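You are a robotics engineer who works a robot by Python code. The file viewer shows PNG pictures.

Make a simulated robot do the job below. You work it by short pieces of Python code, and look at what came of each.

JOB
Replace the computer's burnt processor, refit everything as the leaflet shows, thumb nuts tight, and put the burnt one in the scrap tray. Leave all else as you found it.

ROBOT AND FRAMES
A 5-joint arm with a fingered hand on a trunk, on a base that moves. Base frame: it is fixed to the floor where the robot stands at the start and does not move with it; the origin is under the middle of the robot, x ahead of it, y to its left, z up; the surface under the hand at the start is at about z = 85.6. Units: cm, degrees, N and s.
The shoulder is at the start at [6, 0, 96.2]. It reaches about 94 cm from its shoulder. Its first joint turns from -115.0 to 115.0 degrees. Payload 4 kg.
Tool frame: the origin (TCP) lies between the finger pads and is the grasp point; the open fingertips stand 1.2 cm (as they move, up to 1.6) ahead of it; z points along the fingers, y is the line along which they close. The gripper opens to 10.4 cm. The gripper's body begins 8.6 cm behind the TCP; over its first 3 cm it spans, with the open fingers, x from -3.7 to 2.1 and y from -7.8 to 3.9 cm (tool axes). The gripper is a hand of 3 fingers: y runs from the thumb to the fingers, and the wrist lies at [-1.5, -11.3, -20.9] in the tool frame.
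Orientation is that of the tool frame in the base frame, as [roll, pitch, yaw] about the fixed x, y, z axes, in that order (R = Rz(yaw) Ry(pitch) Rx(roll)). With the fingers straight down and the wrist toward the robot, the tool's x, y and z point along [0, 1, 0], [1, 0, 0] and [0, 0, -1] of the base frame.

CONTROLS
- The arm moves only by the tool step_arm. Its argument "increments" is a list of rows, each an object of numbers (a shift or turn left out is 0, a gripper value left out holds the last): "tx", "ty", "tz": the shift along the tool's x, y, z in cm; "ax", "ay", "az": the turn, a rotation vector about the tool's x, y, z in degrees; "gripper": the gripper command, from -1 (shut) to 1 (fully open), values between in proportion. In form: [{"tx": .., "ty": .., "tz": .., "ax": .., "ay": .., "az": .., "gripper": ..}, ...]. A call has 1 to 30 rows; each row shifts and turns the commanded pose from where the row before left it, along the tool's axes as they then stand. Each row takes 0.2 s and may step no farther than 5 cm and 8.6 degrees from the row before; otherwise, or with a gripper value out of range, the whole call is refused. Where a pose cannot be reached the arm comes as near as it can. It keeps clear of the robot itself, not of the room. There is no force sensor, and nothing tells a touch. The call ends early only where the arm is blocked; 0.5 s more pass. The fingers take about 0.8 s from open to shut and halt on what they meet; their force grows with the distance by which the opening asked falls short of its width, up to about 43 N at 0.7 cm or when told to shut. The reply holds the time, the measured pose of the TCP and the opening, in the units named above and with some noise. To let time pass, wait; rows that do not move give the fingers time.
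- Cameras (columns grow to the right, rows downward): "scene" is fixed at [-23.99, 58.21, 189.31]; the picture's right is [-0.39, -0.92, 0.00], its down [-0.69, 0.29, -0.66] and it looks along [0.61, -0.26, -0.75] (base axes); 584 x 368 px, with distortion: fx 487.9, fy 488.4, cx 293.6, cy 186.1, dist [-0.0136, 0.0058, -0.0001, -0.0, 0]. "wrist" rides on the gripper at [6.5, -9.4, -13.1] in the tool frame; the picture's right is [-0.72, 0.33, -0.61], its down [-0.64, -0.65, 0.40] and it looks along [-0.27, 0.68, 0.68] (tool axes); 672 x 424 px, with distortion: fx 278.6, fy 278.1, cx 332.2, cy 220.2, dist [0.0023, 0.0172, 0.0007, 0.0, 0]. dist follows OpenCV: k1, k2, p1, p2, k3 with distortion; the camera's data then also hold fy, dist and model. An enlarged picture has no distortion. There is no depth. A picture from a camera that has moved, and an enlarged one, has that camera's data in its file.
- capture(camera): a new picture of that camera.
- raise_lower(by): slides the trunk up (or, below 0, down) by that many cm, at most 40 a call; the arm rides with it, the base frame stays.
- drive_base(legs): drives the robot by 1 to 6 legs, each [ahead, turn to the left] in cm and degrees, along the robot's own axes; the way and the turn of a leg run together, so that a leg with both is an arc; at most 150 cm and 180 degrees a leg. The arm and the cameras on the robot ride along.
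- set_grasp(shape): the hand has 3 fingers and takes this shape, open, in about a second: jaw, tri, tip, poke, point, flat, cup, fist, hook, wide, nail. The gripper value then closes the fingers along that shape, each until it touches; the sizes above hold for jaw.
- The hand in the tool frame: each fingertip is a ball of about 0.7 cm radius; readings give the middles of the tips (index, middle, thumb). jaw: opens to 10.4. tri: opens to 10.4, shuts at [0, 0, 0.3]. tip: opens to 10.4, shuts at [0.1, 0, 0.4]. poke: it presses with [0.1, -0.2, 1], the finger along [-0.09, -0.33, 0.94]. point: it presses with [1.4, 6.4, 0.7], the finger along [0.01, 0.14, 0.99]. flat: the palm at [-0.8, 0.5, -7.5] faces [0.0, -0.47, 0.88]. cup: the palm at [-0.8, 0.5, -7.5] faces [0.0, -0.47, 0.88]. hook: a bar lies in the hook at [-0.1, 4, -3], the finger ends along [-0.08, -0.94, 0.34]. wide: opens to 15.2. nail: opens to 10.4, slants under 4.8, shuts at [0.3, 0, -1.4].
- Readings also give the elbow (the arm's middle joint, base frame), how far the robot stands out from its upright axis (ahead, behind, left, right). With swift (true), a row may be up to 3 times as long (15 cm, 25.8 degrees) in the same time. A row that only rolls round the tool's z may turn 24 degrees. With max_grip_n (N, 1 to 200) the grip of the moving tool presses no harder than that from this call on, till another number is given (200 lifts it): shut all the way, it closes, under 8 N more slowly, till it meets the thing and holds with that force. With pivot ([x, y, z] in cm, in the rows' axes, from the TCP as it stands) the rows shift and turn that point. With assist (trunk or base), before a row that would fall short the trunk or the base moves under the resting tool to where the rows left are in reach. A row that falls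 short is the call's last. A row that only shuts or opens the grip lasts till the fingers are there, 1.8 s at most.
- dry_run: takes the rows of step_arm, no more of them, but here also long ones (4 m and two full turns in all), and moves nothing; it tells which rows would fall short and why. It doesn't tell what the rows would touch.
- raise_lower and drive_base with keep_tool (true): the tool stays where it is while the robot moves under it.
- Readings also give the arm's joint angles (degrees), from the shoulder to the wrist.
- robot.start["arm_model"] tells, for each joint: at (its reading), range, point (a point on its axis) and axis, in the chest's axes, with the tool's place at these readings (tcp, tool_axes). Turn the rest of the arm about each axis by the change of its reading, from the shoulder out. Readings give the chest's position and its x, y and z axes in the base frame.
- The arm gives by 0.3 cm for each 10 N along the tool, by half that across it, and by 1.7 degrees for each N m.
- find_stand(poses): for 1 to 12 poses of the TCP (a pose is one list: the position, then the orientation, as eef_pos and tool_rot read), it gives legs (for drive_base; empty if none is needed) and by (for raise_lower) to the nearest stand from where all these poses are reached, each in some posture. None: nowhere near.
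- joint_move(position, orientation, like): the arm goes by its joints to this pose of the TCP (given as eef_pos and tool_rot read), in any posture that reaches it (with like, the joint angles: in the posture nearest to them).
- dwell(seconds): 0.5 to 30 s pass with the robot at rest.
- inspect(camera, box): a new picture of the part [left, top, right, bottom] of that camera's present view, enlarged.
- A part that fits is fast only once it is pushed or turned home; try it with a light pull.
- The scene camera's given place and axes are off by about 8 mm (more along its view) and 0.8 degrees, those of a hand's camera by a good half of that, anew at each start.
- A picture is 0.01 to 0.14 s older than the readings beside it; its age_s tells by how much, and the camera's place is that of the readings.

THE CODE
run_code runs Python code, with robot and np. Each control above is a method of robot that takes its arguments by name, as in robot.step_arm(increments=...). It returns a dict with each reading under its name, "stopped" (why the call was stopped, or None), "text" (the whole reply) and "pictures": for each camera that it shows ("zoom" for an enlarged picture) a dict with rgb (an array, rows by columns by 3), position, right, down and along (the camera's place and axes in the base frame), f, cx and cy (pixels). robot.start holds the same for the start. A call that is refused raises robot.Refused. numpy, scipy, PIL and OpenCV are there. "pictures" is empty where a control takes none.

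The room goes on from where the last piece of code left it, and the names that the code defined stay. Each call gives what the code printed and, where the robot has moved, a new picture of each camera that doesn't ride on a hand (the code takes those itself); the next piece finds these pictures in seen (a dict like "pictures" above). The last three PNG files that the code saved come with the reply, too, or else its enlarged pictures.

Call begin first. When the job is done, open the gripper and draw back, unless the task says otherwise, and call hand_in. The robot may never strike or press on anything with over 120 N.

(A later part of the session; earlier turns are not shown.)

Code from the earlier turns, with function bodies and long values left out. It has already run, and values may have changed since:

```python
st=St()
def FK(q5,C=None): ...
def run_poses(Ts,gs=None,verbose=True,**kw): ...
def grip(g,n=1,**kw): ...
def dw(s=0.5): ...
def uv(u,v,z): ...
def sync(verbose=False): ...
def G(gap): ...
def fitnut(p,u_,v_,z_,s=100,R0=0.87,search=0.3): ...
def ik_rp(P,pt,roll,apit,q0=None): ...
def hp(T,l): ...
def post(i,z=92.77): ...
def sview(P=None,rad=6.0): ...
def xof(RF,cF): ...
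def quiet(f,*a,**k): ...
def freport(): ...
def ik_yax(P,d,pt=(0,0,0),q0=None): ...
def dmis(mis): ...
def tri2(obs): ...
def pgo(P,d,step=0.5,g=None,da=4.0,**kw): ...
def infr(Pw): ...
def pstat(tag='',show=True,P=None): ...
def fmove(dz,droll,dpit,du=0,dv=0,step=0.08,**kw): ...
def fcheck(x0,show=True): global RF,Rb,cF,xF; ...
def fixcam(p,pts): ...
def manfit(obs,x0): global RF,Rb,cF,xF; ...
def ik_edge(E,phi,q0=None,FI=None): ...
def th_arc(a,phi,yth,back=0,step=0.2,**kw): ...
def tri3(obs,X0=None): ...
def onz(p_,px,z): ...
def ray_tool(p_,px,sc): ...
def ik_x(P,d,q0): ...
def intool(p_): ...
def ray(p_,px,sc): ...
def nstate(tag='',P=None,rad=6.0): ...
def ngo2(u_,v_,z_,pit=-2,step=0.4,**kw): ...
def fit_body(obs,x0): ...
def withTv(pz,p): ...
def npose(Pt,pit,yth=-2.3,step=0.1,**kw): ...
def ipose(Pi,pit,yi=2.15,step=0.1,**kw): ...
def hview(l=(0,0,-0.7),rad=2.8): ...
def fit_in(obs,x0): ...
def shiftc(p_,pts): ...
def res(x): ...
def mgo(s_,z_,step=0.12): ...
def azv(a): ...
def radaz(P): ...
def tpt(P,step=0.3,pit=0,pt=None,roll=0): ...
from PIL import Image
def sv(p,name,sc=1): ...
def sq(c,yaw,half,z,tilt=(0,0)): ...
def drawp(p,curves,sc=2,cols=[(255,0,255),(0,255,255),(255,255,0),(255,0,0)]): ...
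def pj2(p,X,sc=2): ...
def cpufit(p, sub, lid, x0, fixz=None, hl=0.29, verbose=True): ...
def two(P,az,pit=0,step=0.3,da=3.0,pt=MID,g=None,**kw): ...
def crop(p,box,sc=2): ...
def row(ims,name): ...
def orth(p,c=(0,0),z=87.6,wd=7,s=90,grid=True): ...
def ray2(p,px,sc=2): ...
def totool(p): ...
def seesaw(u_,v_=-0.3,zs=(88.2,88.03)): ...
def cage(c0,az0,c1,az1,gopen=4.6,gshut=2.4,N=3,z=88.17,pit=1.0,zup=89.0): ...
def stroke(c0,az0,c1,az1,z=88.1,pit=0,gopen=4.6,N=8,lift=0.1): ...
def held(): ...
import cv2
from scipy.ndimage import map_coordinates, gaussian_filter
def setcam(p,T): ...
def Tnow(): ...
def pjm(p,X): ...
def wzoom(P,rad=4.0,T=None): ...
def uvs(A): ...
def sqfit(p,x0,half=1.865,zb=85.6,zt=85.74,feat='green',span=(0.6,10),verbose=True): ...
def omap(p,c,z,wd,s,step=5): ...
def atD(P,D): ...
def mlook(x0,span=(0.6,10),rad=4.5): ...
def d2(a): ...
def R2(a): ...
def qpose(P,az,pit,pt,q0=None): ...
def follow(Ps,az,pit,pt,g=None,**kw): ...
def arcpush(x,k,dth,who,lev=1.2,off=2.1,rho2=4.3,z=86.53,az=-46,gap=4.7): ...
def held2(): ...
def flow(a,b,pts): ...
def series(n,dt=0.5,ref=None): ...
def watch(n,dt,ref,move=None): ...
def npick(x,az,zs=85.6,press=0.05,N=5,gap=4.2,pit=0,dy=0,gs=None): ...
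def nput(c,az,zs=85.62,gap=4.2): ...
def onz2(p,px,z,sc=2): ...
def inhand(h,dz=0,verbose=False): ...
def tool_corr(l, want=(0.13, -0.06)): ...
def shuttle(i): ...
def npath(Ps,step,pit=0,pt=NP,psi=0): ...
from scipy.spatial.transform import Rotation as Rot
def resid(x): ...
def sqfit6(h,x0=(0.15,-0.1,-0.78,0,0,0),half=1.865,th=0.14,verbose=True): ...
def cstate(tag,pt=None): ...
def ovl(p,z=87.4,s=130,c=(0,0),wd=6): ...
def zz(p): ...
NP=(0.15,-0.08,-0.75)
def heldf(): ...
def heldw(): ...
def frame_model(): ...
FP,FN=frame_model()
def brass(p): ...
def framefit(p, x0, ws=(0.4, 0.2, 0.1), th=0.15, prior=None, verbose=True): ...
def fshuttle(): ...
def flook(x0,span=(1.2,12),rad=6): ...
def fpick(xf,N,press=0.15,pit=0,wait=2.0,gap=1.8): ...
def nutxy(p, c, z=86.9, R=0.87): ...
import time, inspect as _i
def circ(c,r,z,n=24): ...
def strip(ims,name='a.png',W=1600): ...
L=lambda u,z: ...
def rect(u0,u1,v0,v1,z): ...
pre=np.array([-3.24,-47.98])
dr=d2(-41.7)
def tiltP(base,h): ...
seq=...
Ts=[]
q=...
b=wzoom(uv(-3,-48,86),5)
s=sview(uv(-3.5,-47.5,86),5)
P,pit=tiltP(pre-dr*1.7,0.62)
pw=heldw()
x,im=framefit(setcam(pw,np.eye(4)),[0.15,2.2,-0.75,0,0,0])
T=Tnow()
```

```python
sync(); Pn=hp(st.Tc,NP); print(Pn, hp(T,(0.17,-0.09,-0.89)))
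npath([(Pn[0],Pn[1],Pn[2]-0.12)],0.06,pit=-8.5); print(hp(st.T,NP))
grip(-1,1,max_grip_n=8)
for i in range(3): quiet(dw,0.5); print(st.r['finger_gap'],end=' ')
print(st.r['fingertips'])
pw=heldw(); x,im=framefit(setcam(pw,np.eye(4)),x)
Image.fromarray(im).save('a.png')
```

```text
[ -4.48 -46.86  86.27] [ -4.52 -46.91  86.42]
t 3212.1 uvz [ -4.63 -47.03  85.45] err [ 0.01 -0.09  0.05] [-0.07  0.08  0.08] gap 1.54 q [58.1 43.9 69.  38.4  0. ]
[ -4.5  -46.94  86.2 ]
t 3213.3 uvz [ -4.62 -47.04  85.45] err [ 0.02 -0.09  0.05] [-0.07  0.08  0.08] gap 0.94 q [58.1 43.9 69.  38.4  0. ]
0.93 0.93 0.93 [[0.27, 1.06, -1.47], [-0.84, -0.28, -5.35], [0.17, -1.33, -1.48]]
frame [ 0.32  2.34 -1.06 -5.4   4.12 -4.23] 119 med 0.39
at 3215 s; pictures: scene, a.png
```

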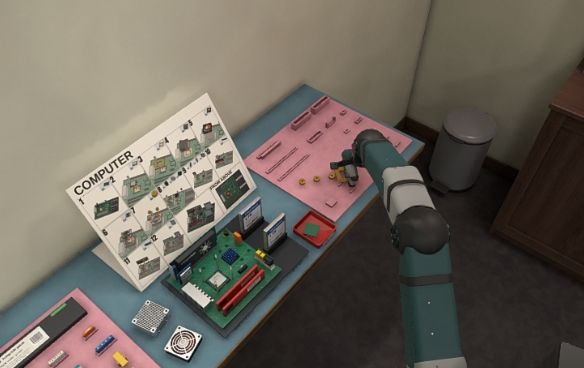

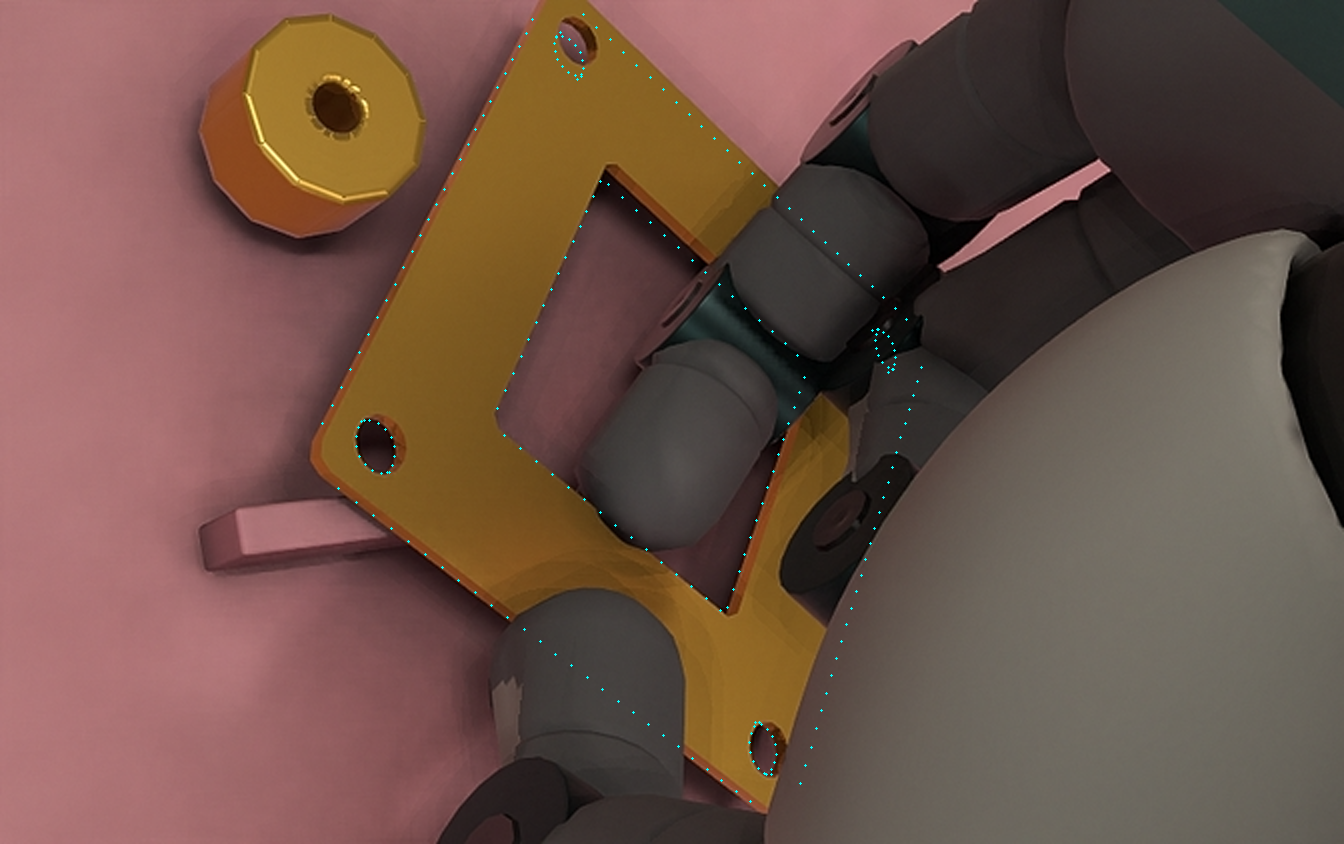

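```python
pt_=setcam(pw,np.eye(4))
x,im=framefit(pt_,x+np.array([0,-0.1,-0.2,-3,0,0]),ws=(0.4,0.4,0.3,0.2,0.1))
Image.fromarray(im).save('a.png')
R_=Rot.from_rotvec(np.radians(x[3:])).as_matrix()
for s_ in (-3,-1.625,3): print(s_,(x[:3]+R_@np.array([0,s_,0])).round(2), hp(Tnow(),x[:3]+R_@np.array([0,s_,0.15])))
s=sview(uv(-3.5,-47.5,86),4); sv(s,'b.png',2)
```

```text
frame [ 0.41  2.22 -1.24 -6.2   5.57 -4.95] 156 med 0.39
-3 [ 0.17 -0.76 -0.91] [ -4.95 -46.43  86.28]
-1.625 [ 0.28  0.61 -1.06] [ -3.88 -47.28  86.24]
3 [ 0.65  5.19 -1.58] [ -0.27 -50.17  86.08]
at 3215 s; pictures: a.png, b.png
```

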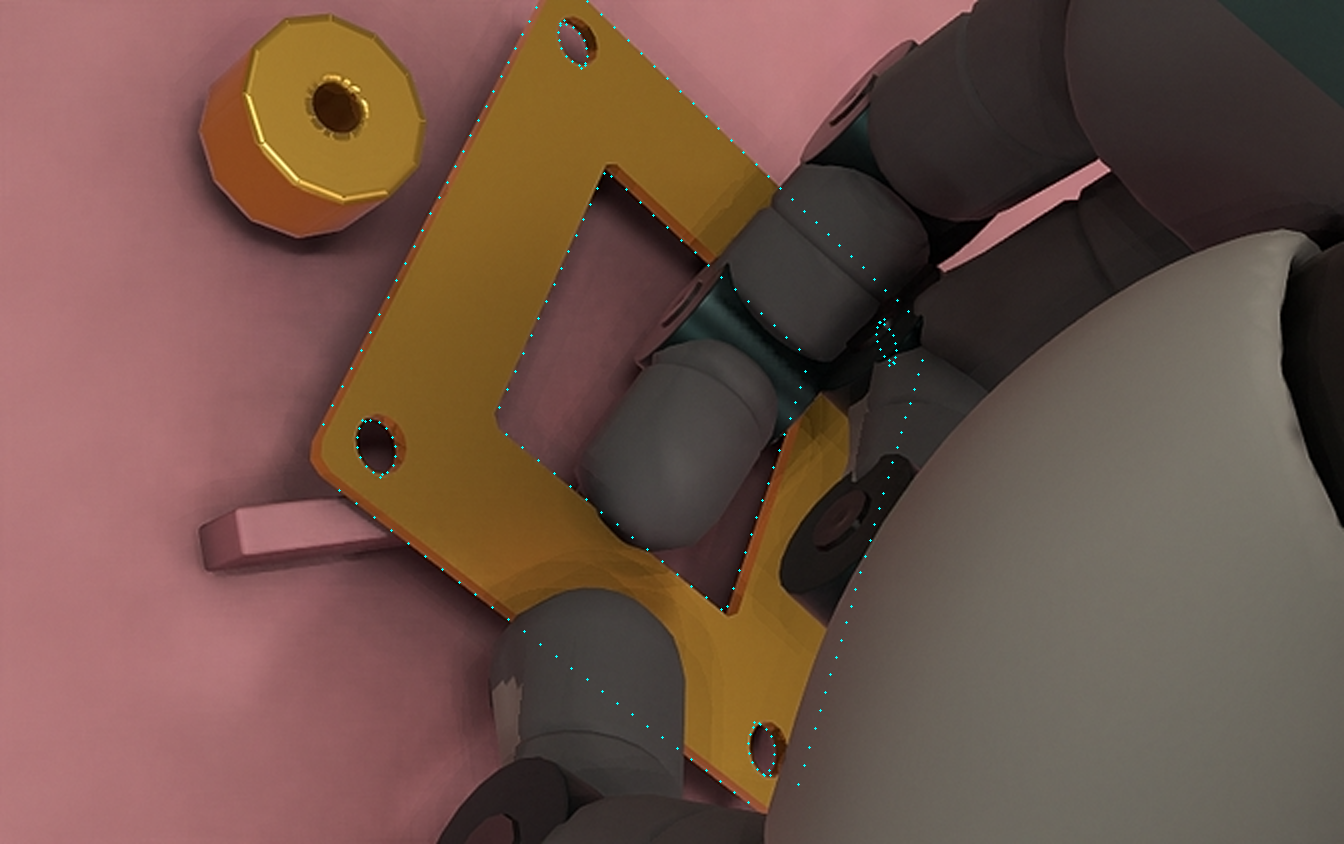

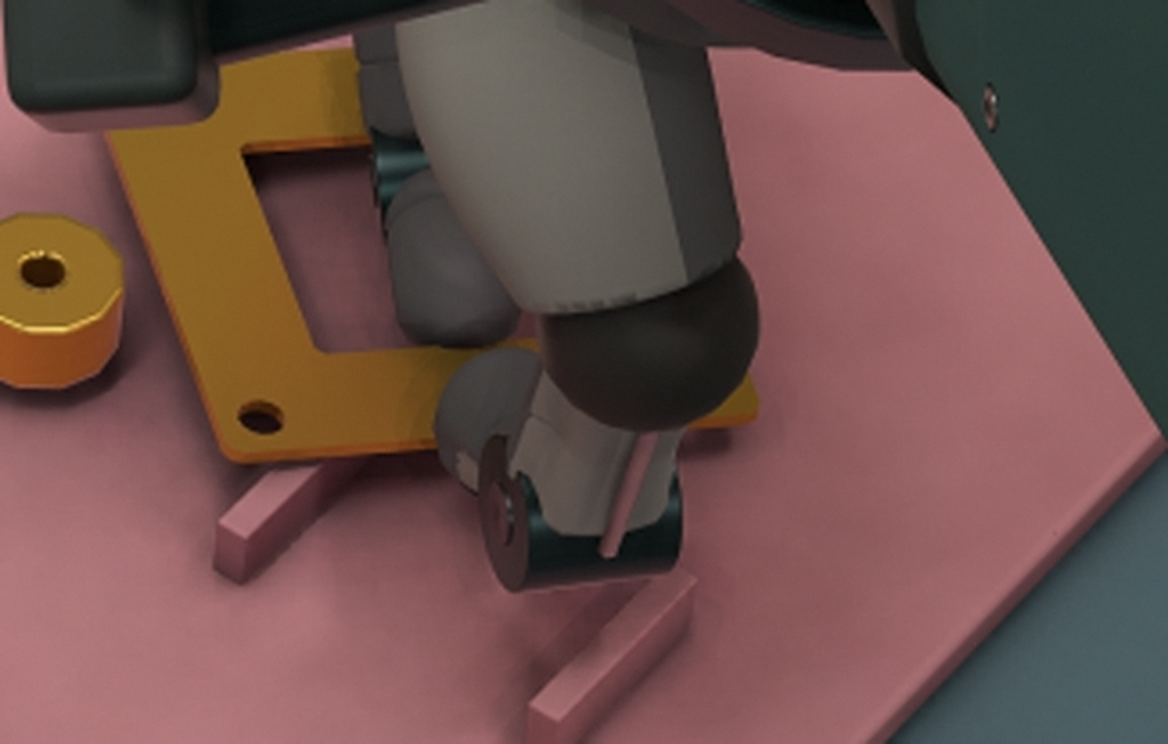

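```python
grip(G(1.7),3); sync(); Pn=hp(st.Tc,NP)
pw=heldw(); x,im=framefit(setcam(pw,np.eye(4)),[0.34,2.22,-1.05,1,-0.6,-4],ws=(0.4,0.3,0.2,0.1))
npath([(Pn[0],Pn[1],Pn[2]-0.3)],0.1,pit=-8.5); print(hp(st.T,NP))
pw=heldw(); x,im0=framefit(setcam(pw,np.eye(4)),x+np.array([0,0,-0.3,0,0,0]),ws=(0.4,0.3,0.2,0.1))
grip(-1,1,max_grip_n=8)
for i in range(3): quiet(dw,0.5); print(st.r['finger_gap'],end=' ')
print(st.r['fingertips'])
pw=heldw(); x,im=framefit(setcam(pw,np.eye(4)),x,ws=(0.4,0.4,0.3,0.2,0.1))
Image.fromarray(im).save('a.png')
def fedges(x):
    R_=Rot.from_rotvec(np.radians(x[3:])).as_matrix()
    for s_ in (-3,-1.625,3): print(s_,(x[:3]+R_@np.array([0,s_,0])).round(2), hp(Tnow(),x[:3]+R_@np.array([0,s_,0.15])))
fedges(x)
```

```text
t 3216.1 uvz [ -4.62 -47.04  85.41] err [ 0.02 -0.09  0.01] [-0.07  0.08  0.08] gap 1.75 q [58.1 43.9 69.  38.3  0. ]
frame [ 0.41  2.24 -1.14  0.74 -0.72 -4.6 ] 148 med 0.36
t 3216.8 uvz [ -4.7  -46.94  85.21] err [-0.    0.03  0.15] [-0.14 -0.13  0.14] gap 1.84 q [58.1 43.9 69.5 37.9  0. ]
[ -4.57 -46.85  85.96]
frame [ 0.37  2.41 -1.23  0.18 -0.54 -4.7 ] 139 med 0.38
t 3218.1 uvz [ -4.7  -46.94  85.22] err [-0.01  0.04  0.16] [-0.14 -0.13  0.14] gap 0.93 q [58.1 43.9 69.4 37.9  0. ]
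0.87 0.87 0.87 [[0.3, 1.04, -1.36], [-0.85, -0.46, -5.46], [0.19, -1.16, -1.56]]
frame [  0.3    2.24  -1.51 -10.38  11.02  -1.73] 148 med 0.36
-3 [ 0.26 -0.71 -0.97] [ -4.9  -46.36  86.05]
-1.625 [ 0.28  0.64 -1.22] [ -3.88 -47.29  86.1 ]
3 [ 0.33  5.19 -2.06] [ -0.48 -50.42  86.27]
at 3220 s; pictures: scene, a.png
```

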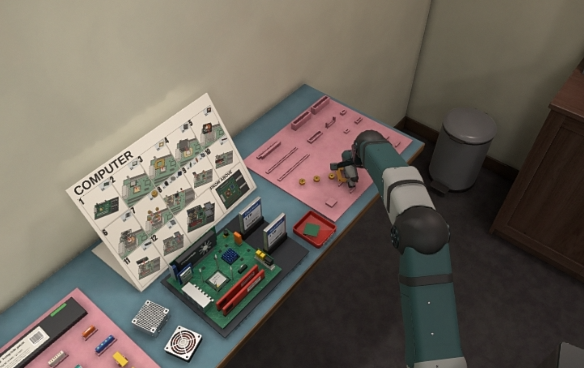

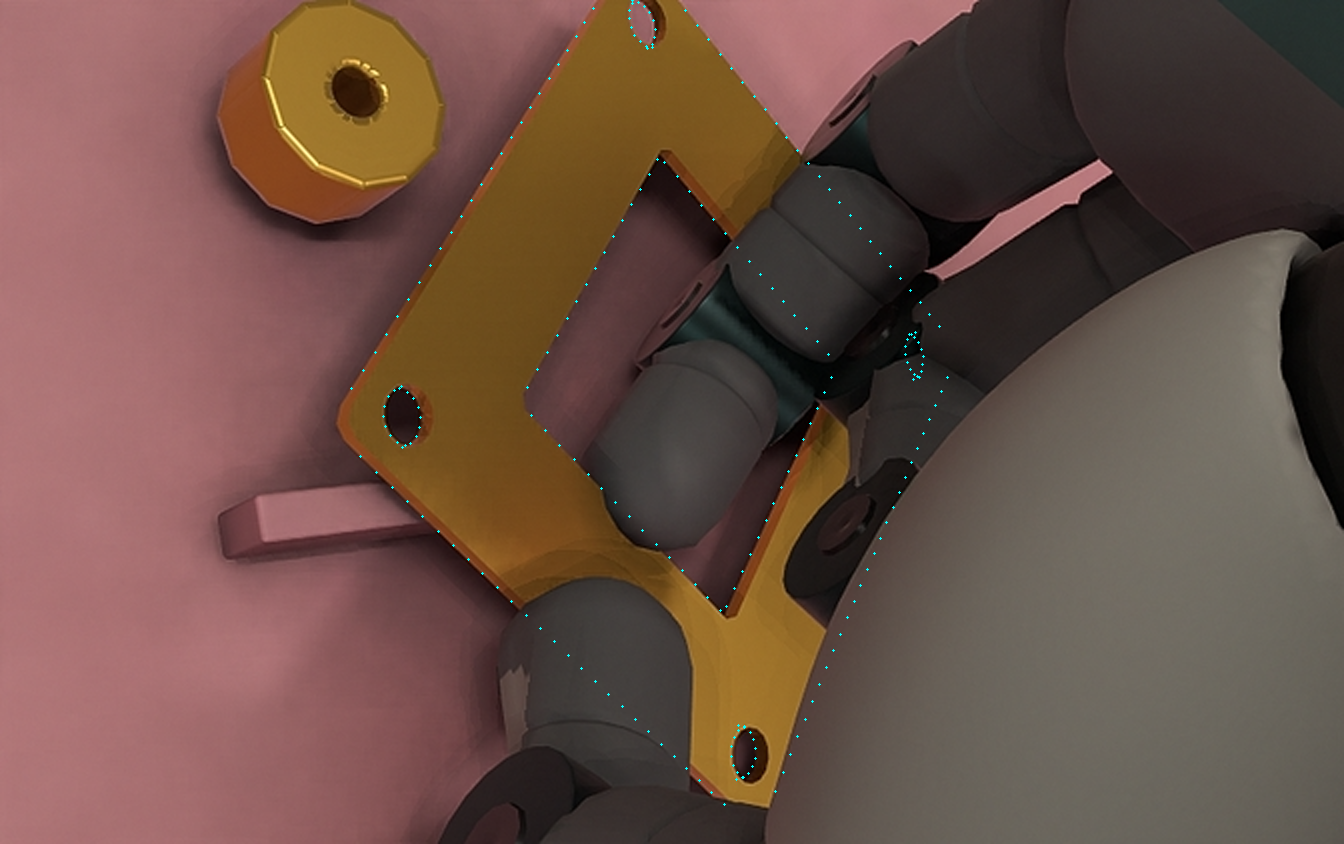

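```python
grip(G(1.7),3); sync(); Pn=hp(st.Tc,NP)
pw=heldw(); x,im=framefit(setcam(pw,np.eye(4)),[0.37,2.41,-1.23,0.2,-0.5,-4],ws=(0.4,0.4,0.3,0.2,0.1)); fedges(x)
R_=Rot.from_rotvec(np.radians(x[3:])).as_matrix(); m=hp(Tnow(),x[:3]+R_@np.array([0,-2.31,0])); print(m)
two((m[0],m[1],86.0),radaz(tuple(m[:2])),pit=0,step=0.3,da=2.5,pt=NP); sync()
npath([(m[0],m[1],85.66)],0.1,pit=0); print(hp(st.T,NP))
pw=heldw(); x,im0=framefit(setcam(pw,np.eye(4)),[0.2,2.25,-1.2,9,-0.5,-4],ws=(0.4,0.4,0.3,0.2,0.1)); fedges(x)
Image.fromarray(im0).save('a.png'); print(st.r['fingertips'])
```

```text
t 3220.8 uvz [ -4.7  -46.93  85.16] err [-0.    0.05  0.1 ] [-0.14 -0.13  0.24] gap 1.65 q [58.1 43.9 69.5 37.9  0. ]
frame [ 0.34  2.34 -1.37  0.49 -0.35 -1.4 ] 148 med 0.32
-3 [ 0.27 -0.66 -1.4 ] [ -4.85 -46.43  86.47]
-1.625 [ 0.3   0.71 -1.38] [ -3.84 -47.34  86.26]
3 [ 0.41  5.34 -1.34] [ -0.44 -50.39  85.54]
[ -4.33 -46.9   86.51]
t 3222.0 uvz [ -4.48 -47.07  85.29] err [-0.11  0.    0.04] [-0.01 -0.13 -0.02] gap 1.69 q [58.  39.5 79.4 24.   0. ]
t 3223.0 uvz [ -4.45 -47.12  85.18] err [-0.05 -0.06  0.27] [0.22 0.1  0.02] gap 1.69 q [58.1 39.9 79.  24.2  0. ]
[ -4.41 -46.96  85.93]
frame [ 0.35  2.26 -1.    8.72 -0.21 -1.13] 140 med 0.31
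-3 [ 0.29 -0.71 -1.45] [ -4.77 -46.38  86.35]
-1.625 [ 0.32  0.65 -1.24] [ -3.76 -47.29  86.14]
3 [ 0.41  5.22 -0.54] [ -0.36 -50.35  85.45]
[[0.29, 1.65, -1.31], [-0.84, -0.42, -4.73], [0.25, -1.66, -1.54]]
at 3223 s; pictures: scene, a.png
```

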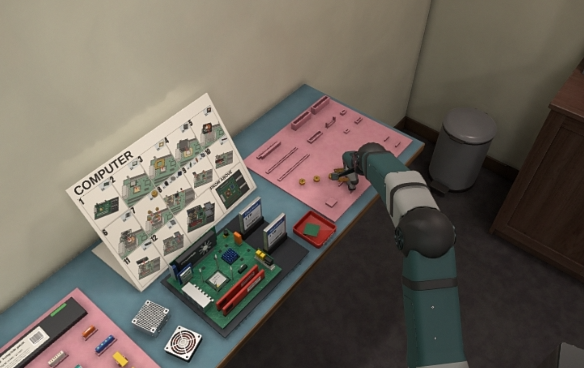

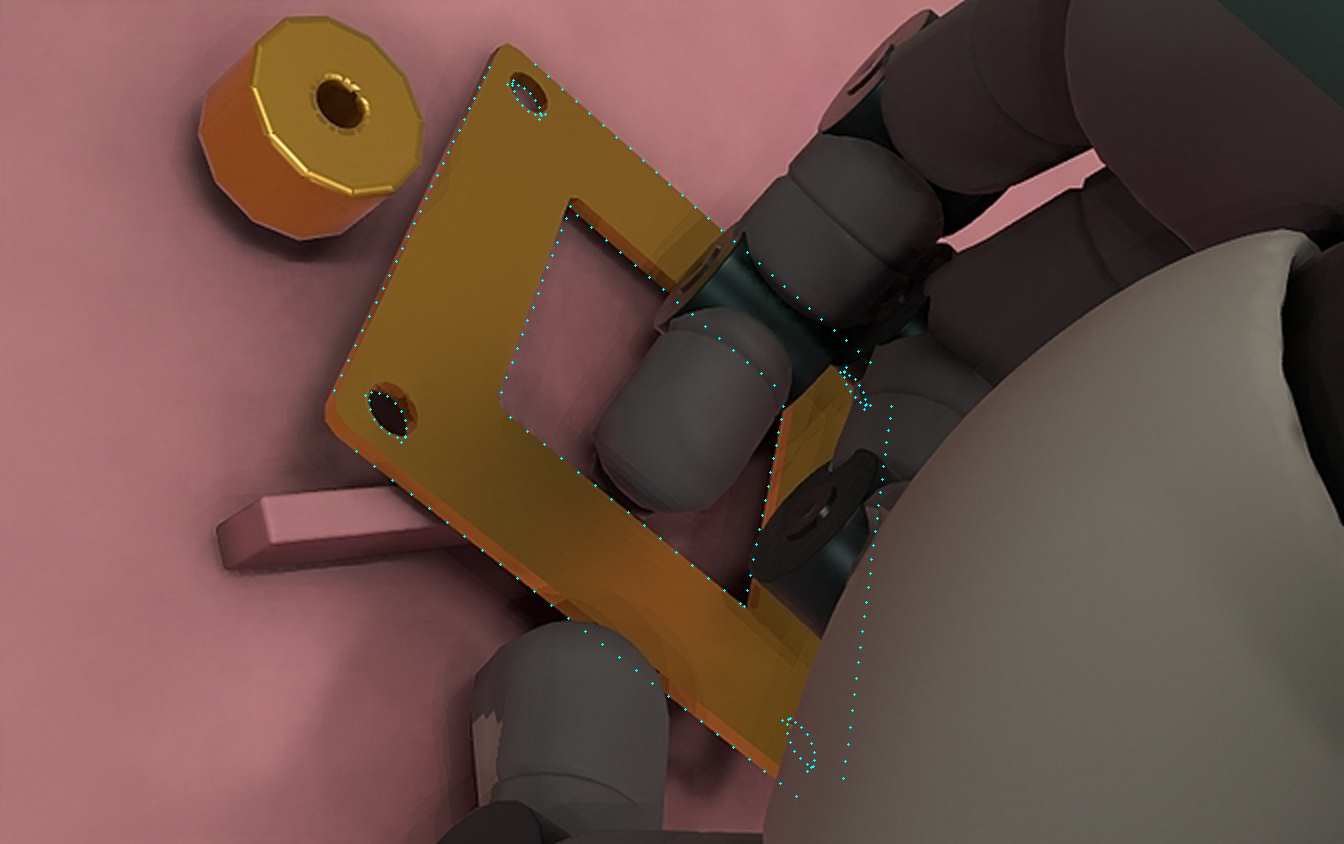

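```python
s=sview(uv(-5.8,-45.8,86.3),3.0); sv(s,'b.png',2)
pw=wzoom(uv(-6.3,-45.3,86.4),3.5); sv(pw,'a.png',2)
```

```text
at 3223 s; pictures: b.png, a.png
```

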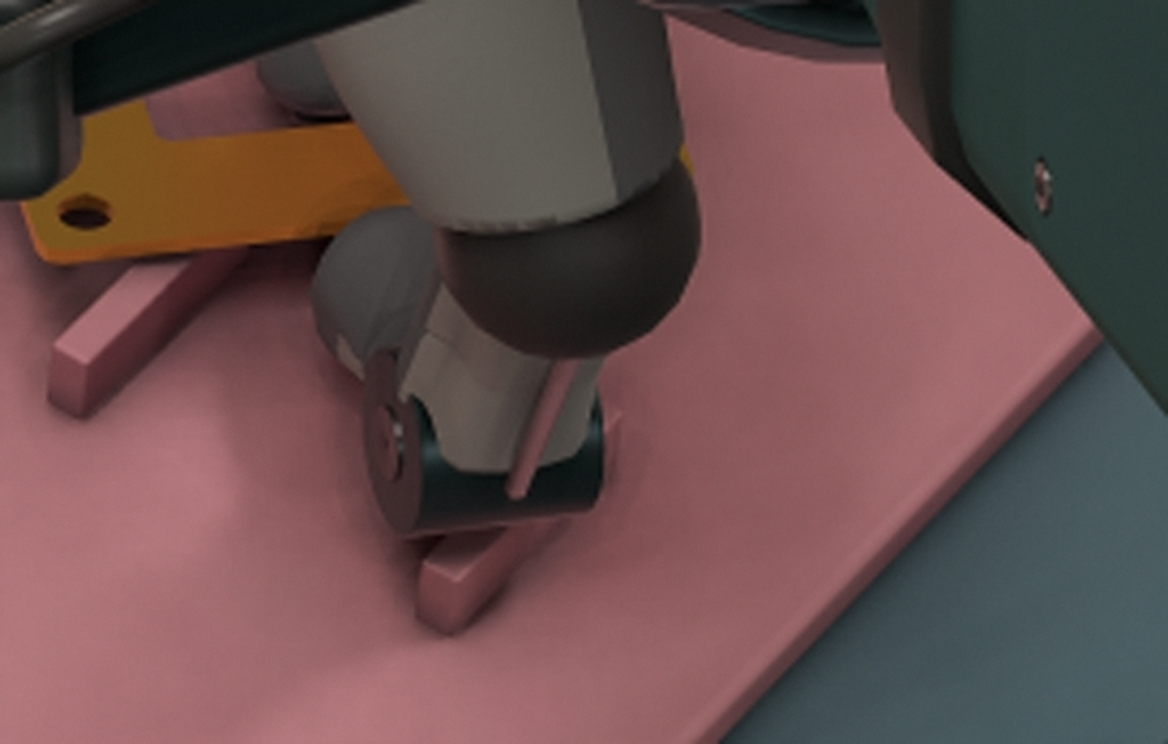

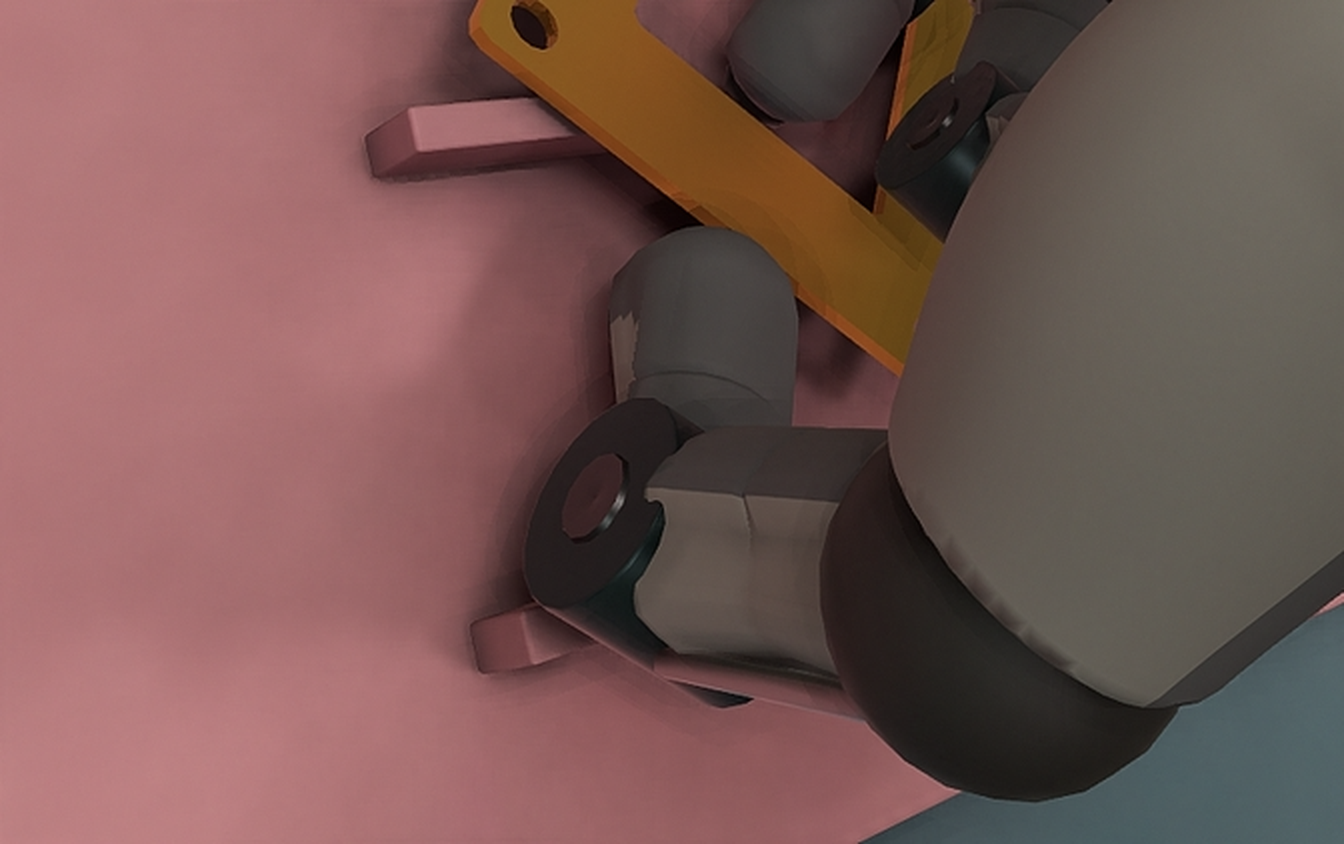

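```python
sync(); azr=radaz(tuple(m[:2]))
two((m[0],m[1],85.9),azr,pit=-4.5,step=0.3,da=2.0,pt=NP); sync()
npath([(m[0],m[1],85.62)],0.1,pit=-4.5); print(hp(st.T,NP),st.r['fingertips'])
pw=heldw(); x,im0=framefit(setcam(pw,np.eye(4)),[0.3,2.25,-1.3,4.3,-0.3,-1.2],ws=(0.4,0.4,0.3,0.2,0.1)); fedges(x)
grip(-1,1,max_grip_n=8)
for i in range(3): quiet(dw,0.5); print(st.r['finger_gap'],end=' ')
print(st.r['fingertips'])
pw=heldw(); x,im=framefit(setcam(pw,np.eye(4)),x,ws=(0.5,0.5,0.4,0.3,0.2,0.1)); fedges(x)
Image.fromarray(im).save('a.png')
```

```text
t 3224.1 uvz [ -4.28 -47.16  85.2 ] err [ 0.14 -0.13  0.05] [ 0.13 -0.12 -0.12] gap 1.69 q [58.  42.2 73.3 32.1  0.2]
t 3225.1 uvz [ -4.37 -47.08  84.98] err [ 0.07 -0.06  0.11] [ 0.08 -0.05  0.02] gap 1.75 q [58.  42.3 73.7 31.5  0.2]
[ -4.29 -46.96  85.73] [[0.3, 1.53, -1.44], [-0.84, -0.42, -4.73], [0.25, -1.71, -1.46]]
frame [ 0.17  2.49 -1.04  3.02  0.13 -1.56] 135 med 0.24
-3 [ 0.09 -0.51 -1.19] [ -4.66 -46.69  86.  ]
-1.625 [ 0.13  0.87 -1.12] [ -3.64 -47.6   85.83]
3 [ 0.26  5.48 -0.88] [ -0.22 -50.64  85.23]
t 3226.4 uvz [ -4.39 -47.07  84.92] err [ 0.05 -0.05  0.05] [ 0.08 -0.05 -0.08] gap 1.06 q [58.  42.3 73.7 31.4  0.2]
0.9 0.94 0.94 [[0.34, 1.04, -1.41], [-0.83, -0.28, -5.83], [0.26, -1.27, -1.54]]
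frame [ 0.19  2.58 -1.04  2.91  0.24 -1.59] 130 med 0.22
-3 [ 0.11 -0.42 -1.19] [ -4.59 -46.66  86.01]
-1.625 [ 0.15  0.96 -1.12] [ -3.57 -47.57  85.84]
3 [ 0.28  5.57 -0.89] [ -0.13 -50.61  85.25]
at 3228 s; pictures: scene, a.png
```

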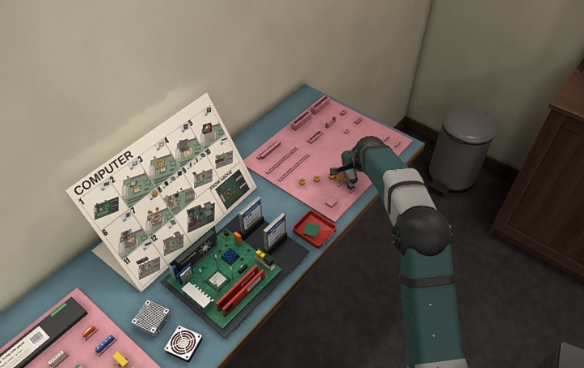

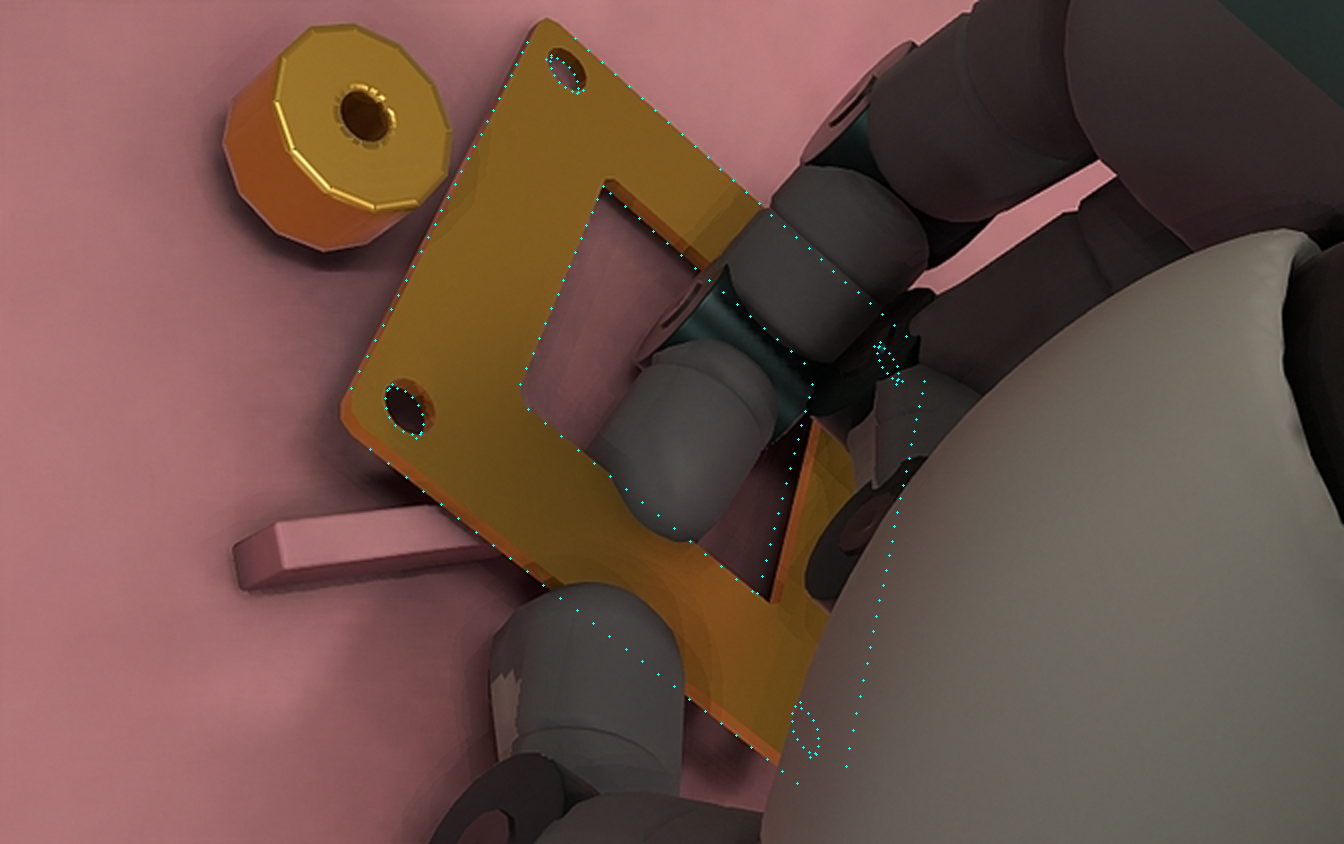

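```python
def ffit(x0,ws=(0.4,0.3,0.2,0.1),multi=True,verbose=True):
    pw=setcam(heldw(),np.eye(4)); best=None
    cam=np.array(pw['position']); F=brass(pw)
    for k in ((0,0.025,-0.025) if multi else (0,)):
        x1=np.array(x0,float); x1[:3]=x1[:3]+k*(cam-x1[:3])
        x,im=framefit(pw,x1,ws=ws,verbose=False)
        R=Rot.from_rotvec(np.radians(x[3:6])).as_matrix(); cl=R.T@(cam-x[:3]); z=np.where(((cl[:2]-FP)*FN).sum(1)>0,0.15,0.0)
        v=[]
        for o in (-0.05,0.05):
            P=pjm(pw,x[:3]+np.c_[FP+FN*o,z]@R.T); v.append(map_coordinates(F,[P[:,1],P[:,0]],order=1,mode='constant'))
        sc=np.clip(v[0]-v[1],0,0.15).sum()
        if best is None or sc>best[0]: best=(sc,x,im)
    if verbose: print('ffit',best[1].round(2),round(best[0],1),'gap',st.r['finger_gap'])
    return best[1],best[2]
x,im=ffit([0.3,2.25,-1.4,3.5,0,-1.5]); fedges(x)
npath([(m[0],m[1],86.2)],0.15,pit=-4.5)
for i in range(4):
    x,im=ffit(x,ws=(0.5,0.4,0.3,0.2,0.1)); quiet(dw,1.5)
fedges(x); print(st.r['fingertips'])
Image.fromarray(im).save('a.png')
```

```text
ffit [ 0.19  2.58 -1.04  2.92  0.23 -1.59] 19.2 gap 0.94
-3 [ 0.11 -0.41 -1.19] [ -4.59 -46.66  86.01]
-1.625 [ 0.15  0.96 -1.12] [ -3.57 -47.57  85.84]
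3 [ 0.28  5.58 -0.89] [ -0.13 -50.61  85.25]
t 3229.1 uvz [ -4.46 -47.15  85.64] err [-0.02 -0.13  0.19] [0.15 0.02 0.02] gap 0.83 q [58.  41.9 73.5 32.1  0.2]
ffit [ 0.18  2.51 -0.94  4.9  -0.39 -1.66] 18.5 gap 0.83
ffit [ 0.19  2.51 -0.95  4.6  -0.57 -1.75] 18.5 gap 0.83
ffit [ 0.19  2.51 -0.95  4.56 -0.6  -1.77] 18.5 gap 0.83
ffit [ 0.19  2.51 -0.95  4.61 -0.58 -1.76] 18.4 gap 0.83
-3 [ 0.1  -0.48 -1.19] [ -4.68 -46.73  86.63]
-1.625 [ 0.14  0.89 -1.08] [ -3.66 -47.63  86.41]
3 [ 0.28  5.5  -0.71] [ -0.24 -50.65  85.69]
[[0.34, 1.04, -1.41], [-0.83, -0.28, -5.83], [0.2, -1.3, -1.44]]
at 3235 s; pictures: scene, a.png
```

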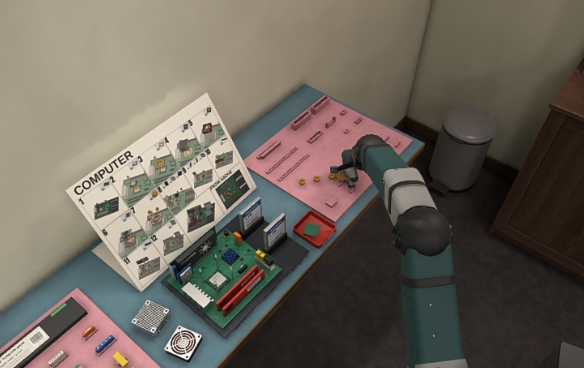

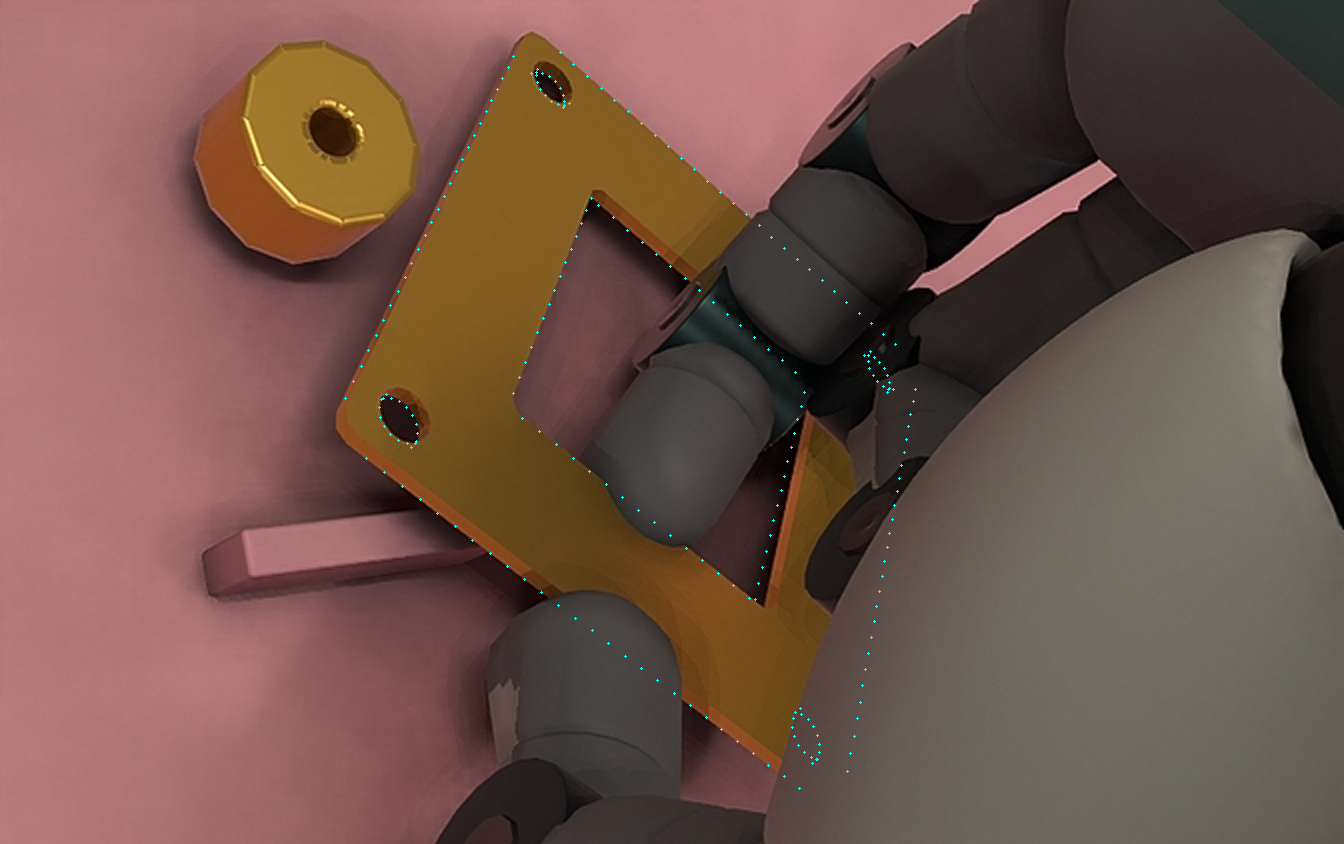

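```python
src=_i.getsource(framefit).replace("loss='cauchy',f_scale=0.7","loss='cauchy',f_scale=(0.7 if w<0.15 else 12*w)")
exec(src)
x,im=ffit([0.3,2.3,-1.3,4.5,0,-1.5],ws=(0.4,0.3,0.2,0.1)); fedges(x)
Image.fromarray(im).save('a.png')
```

```text
ffit [ 0.23  2.36 -1.12  5.24 -1.06 -1.47] 19.0 gap 0.83
-3 [ 0.16 -0.62 -1.39] [ -4.74 -46.6   86.84]
-1.625 [ 0.19  0.75 -1.27] [ -3.73 -47.5   86.61]
3 [ 0.31  5.35 -0.84] [ -0.32 -50.54  85.83]
at 3235 s; pictures: a.png
```

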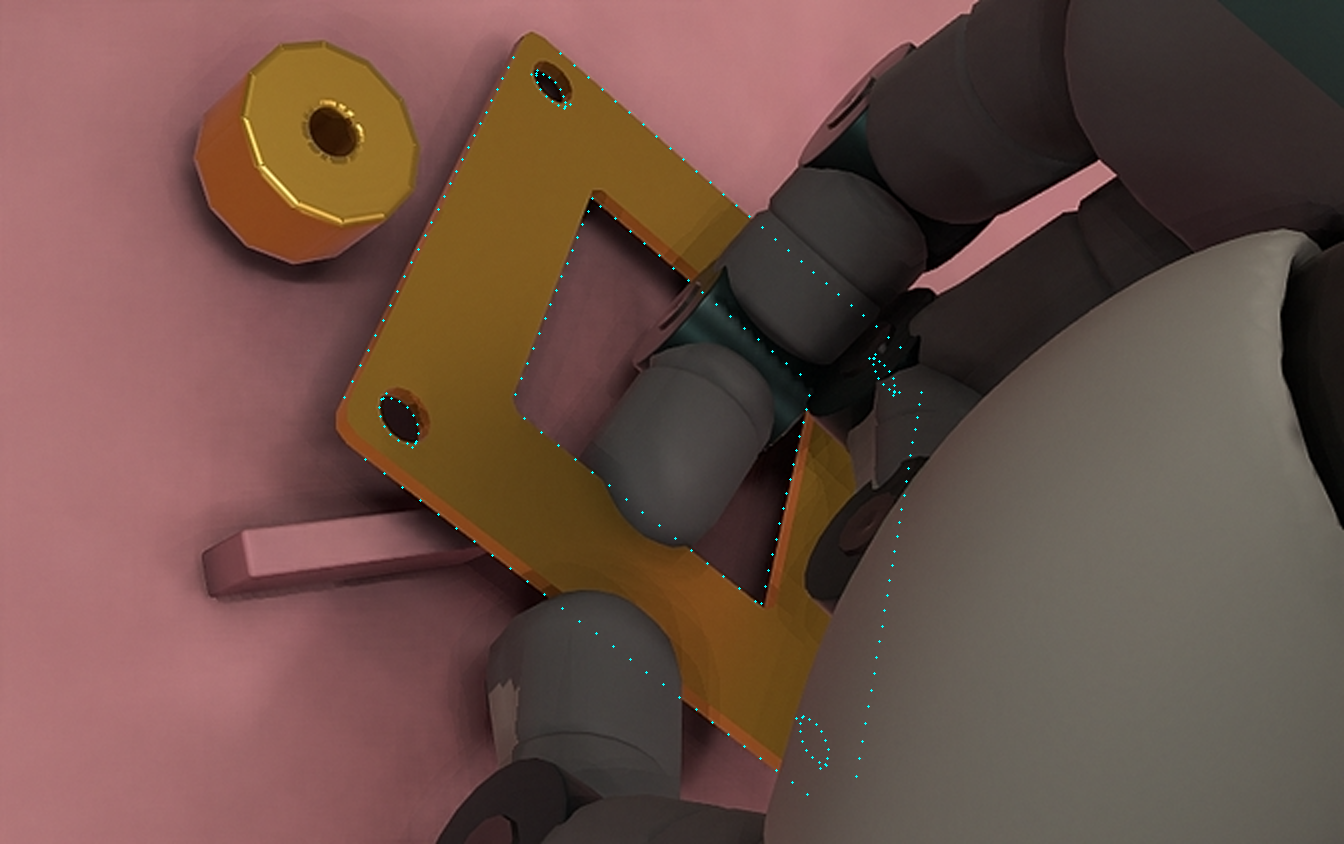

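```python
sync()
two((m[0],m[1],86.9),azr,pit=0,step=0.2,da=1.5,pt=NP,verbose=False)
two((m[0],m[1],87.5),azr,pit=5,step=0.2,da=1.5,pt=NP); sync()
x,im=ffit(x); fedges(x)
NN=[]
for c in [(0.02,-44.85),(2.65,-41.35)]:
    p=wzoom(uv(*c,86.9),2.5); d=fitnut(p,*c,86.9,R0=.88); print({k:round(v,2) for k,v in d.items() if k!='im'}); NN.append(d)
strip([im,NN[0]['im'],NN[1]['im']])
```

```text
t 3237.5 uvz [ -4.44 -47.07  86.63] err [-0.12  0.04 -0.13] [-0.08 -0.06  0.1 ] gap 0.83 q [58.  36.6 83.8 17.5 -0.1]
ffit [ 0.26  2.28 -1.21  5.56 -1.15 -1.34] 19.8 gap 0.83
-3 [ 0.19 -0.7  -1.5 ] [ -4.85 -46.38  87.99]
-1.625 [ 0.22  0.67 -1.36] [ -3.83 -47.3   87.98]
3 [ 0.33  5.27 -0.91] [ -0.38 -50.38  87.93]
Traceback (most recent call last):
  File "code377", line 7, in <module>
    p=wzoom(uv(*c,86.9),2.5); d=fitnut(p,*c,86.9,R0=.88); print({k:round(v,2) for k,v in d.items() if k!='im'}); NN.append(d)
                                ~~~~~~^^^^^^^^^^^^^^^^^^
  File "code30", line 2, in fitnut
    im=ortho(p,u_,v_,z_,3.2,3.2,s);W=im.shape[0]
  File "code19", line 8, in ortho
    def ortho(p,u_,v_,z_,wd,ht,s): return rect(p,uv(u_,v_,z_),-V,U,wd,ht,s)
                                          ~~~~^^^^^^^^^^^^^^^^^^^^^^^^^^^^^
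TypeError: rect() takes 5 positional arguments but 7 were given
at 3238 s; pictures: scene, 4363_zoom.png, 4364_zoom.png
```

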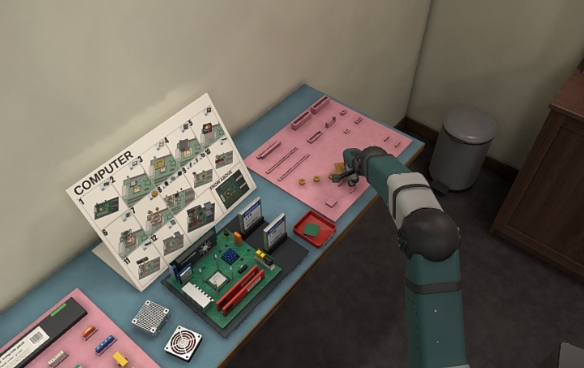

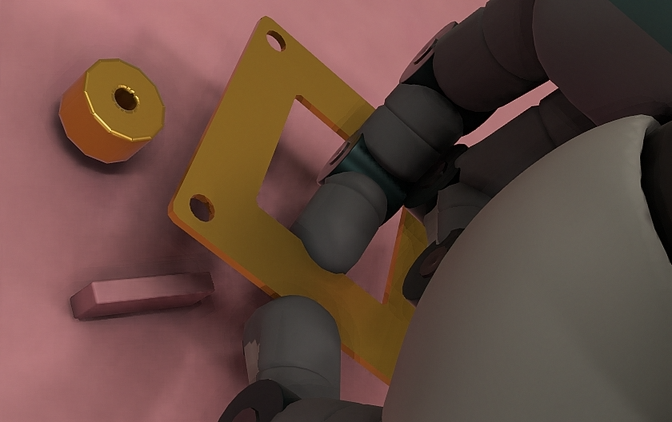

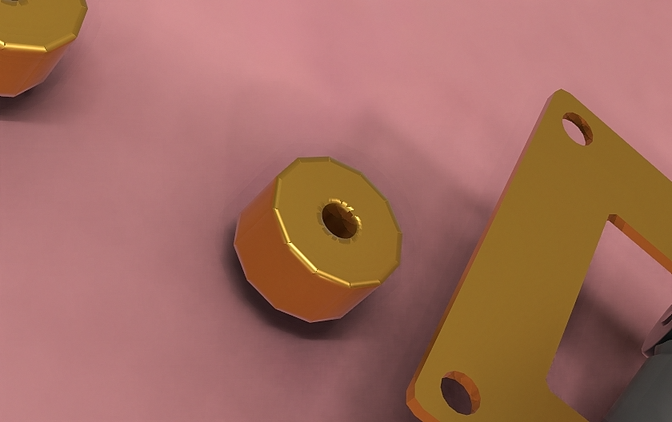

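```python
def rect(p,C,ex,ey,wd,ht,s):
    W=int(round(wd*s));H=int(round(ht*s))
    jj,ii=np.mgrid[:H,:W]
    X=np.asarray(C)+((ii-W/2)/s)[...,None]*np.asarray(ex)-((jj-H/2)/s)[...,None]*np.asarray(ey)
    px=pjm(p,X.reshape(-1,3)).reshape(H,W,2).astype(np.float32)
    return cv2.remap(np.ascontiguousarray(p['rgb']),px[...,0],px[...,1],cv2.INTER_CUBIC)
import types
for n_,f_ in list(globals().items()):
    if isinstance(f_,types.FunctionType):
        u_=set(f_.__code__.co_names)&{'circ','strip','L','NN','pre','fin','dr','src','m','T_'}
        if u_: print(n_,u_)
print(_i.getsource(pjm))
NNs=[]
for c in [(0.02,-44.85),(2.65,-41.35)]:
    p=wzoom(uv(*c,86.9),2.5); d=fitnut(p,*c,86.9,R0=.88); print({k:round(v,2) for k,v in d.items() if k!='im'}); NNs.append(d)
strip([NNs[0]['im'],NNs[1]['im']])
```

```text
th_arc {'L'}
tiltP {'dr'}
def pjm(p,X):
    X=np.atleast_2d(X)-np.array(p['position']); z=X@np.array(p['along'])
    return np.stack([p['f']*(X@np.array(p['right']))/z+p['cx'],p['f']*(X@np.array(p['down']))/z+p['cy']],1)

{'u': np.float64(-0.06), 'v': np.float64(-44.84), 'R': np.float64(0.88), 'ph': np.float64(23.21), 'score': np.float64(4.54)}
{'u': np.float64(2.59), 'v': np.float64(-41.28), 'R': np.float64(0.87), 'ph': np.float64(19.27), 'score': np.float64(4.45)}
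at 3238 s; pictures: a.png
```

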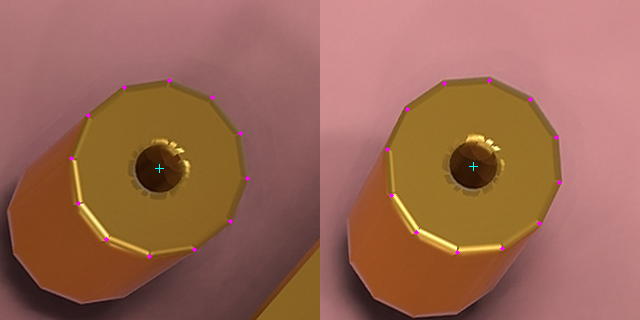

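```python
cm=np.array([1.27,-43.06]); sync()
FCt=x[:3].copy()
npath([(*cm,88.1)],0.5,pit=5.5,pt=FCt); sync()
x,im=ffit(x); fedges(x); print(hp(st.T,x[:3]))
s=sview(uv(*cm,87),6)
strip([im,s])
```

```text
t 3240.6 uvz [ -0.5  -42.18  86.77] err [ 0.09 -0.24  0.09] [ 0.21  0.11 -0.1 ] gap 0.92 q [52.8 36.1 84.9 16.7  0.1]
ffit [ 0.22  2.14 -1.3   5.81 -3.7  -0.18] 10.2 gap 0.92
-3 [ 0.22 -0.85 -1.6 ] [ -1.21 -41.27  88.08]
-1.625 [ 0.22  0.52 -1.46] [ -0.12 -42.11  88.08]
3 [ 0.22  5.12 -0.99] [  3.53 -44.95  88.06]
[  1.22 -43.24  88.26]
at 3241 s; pictures: scene, a.png
```

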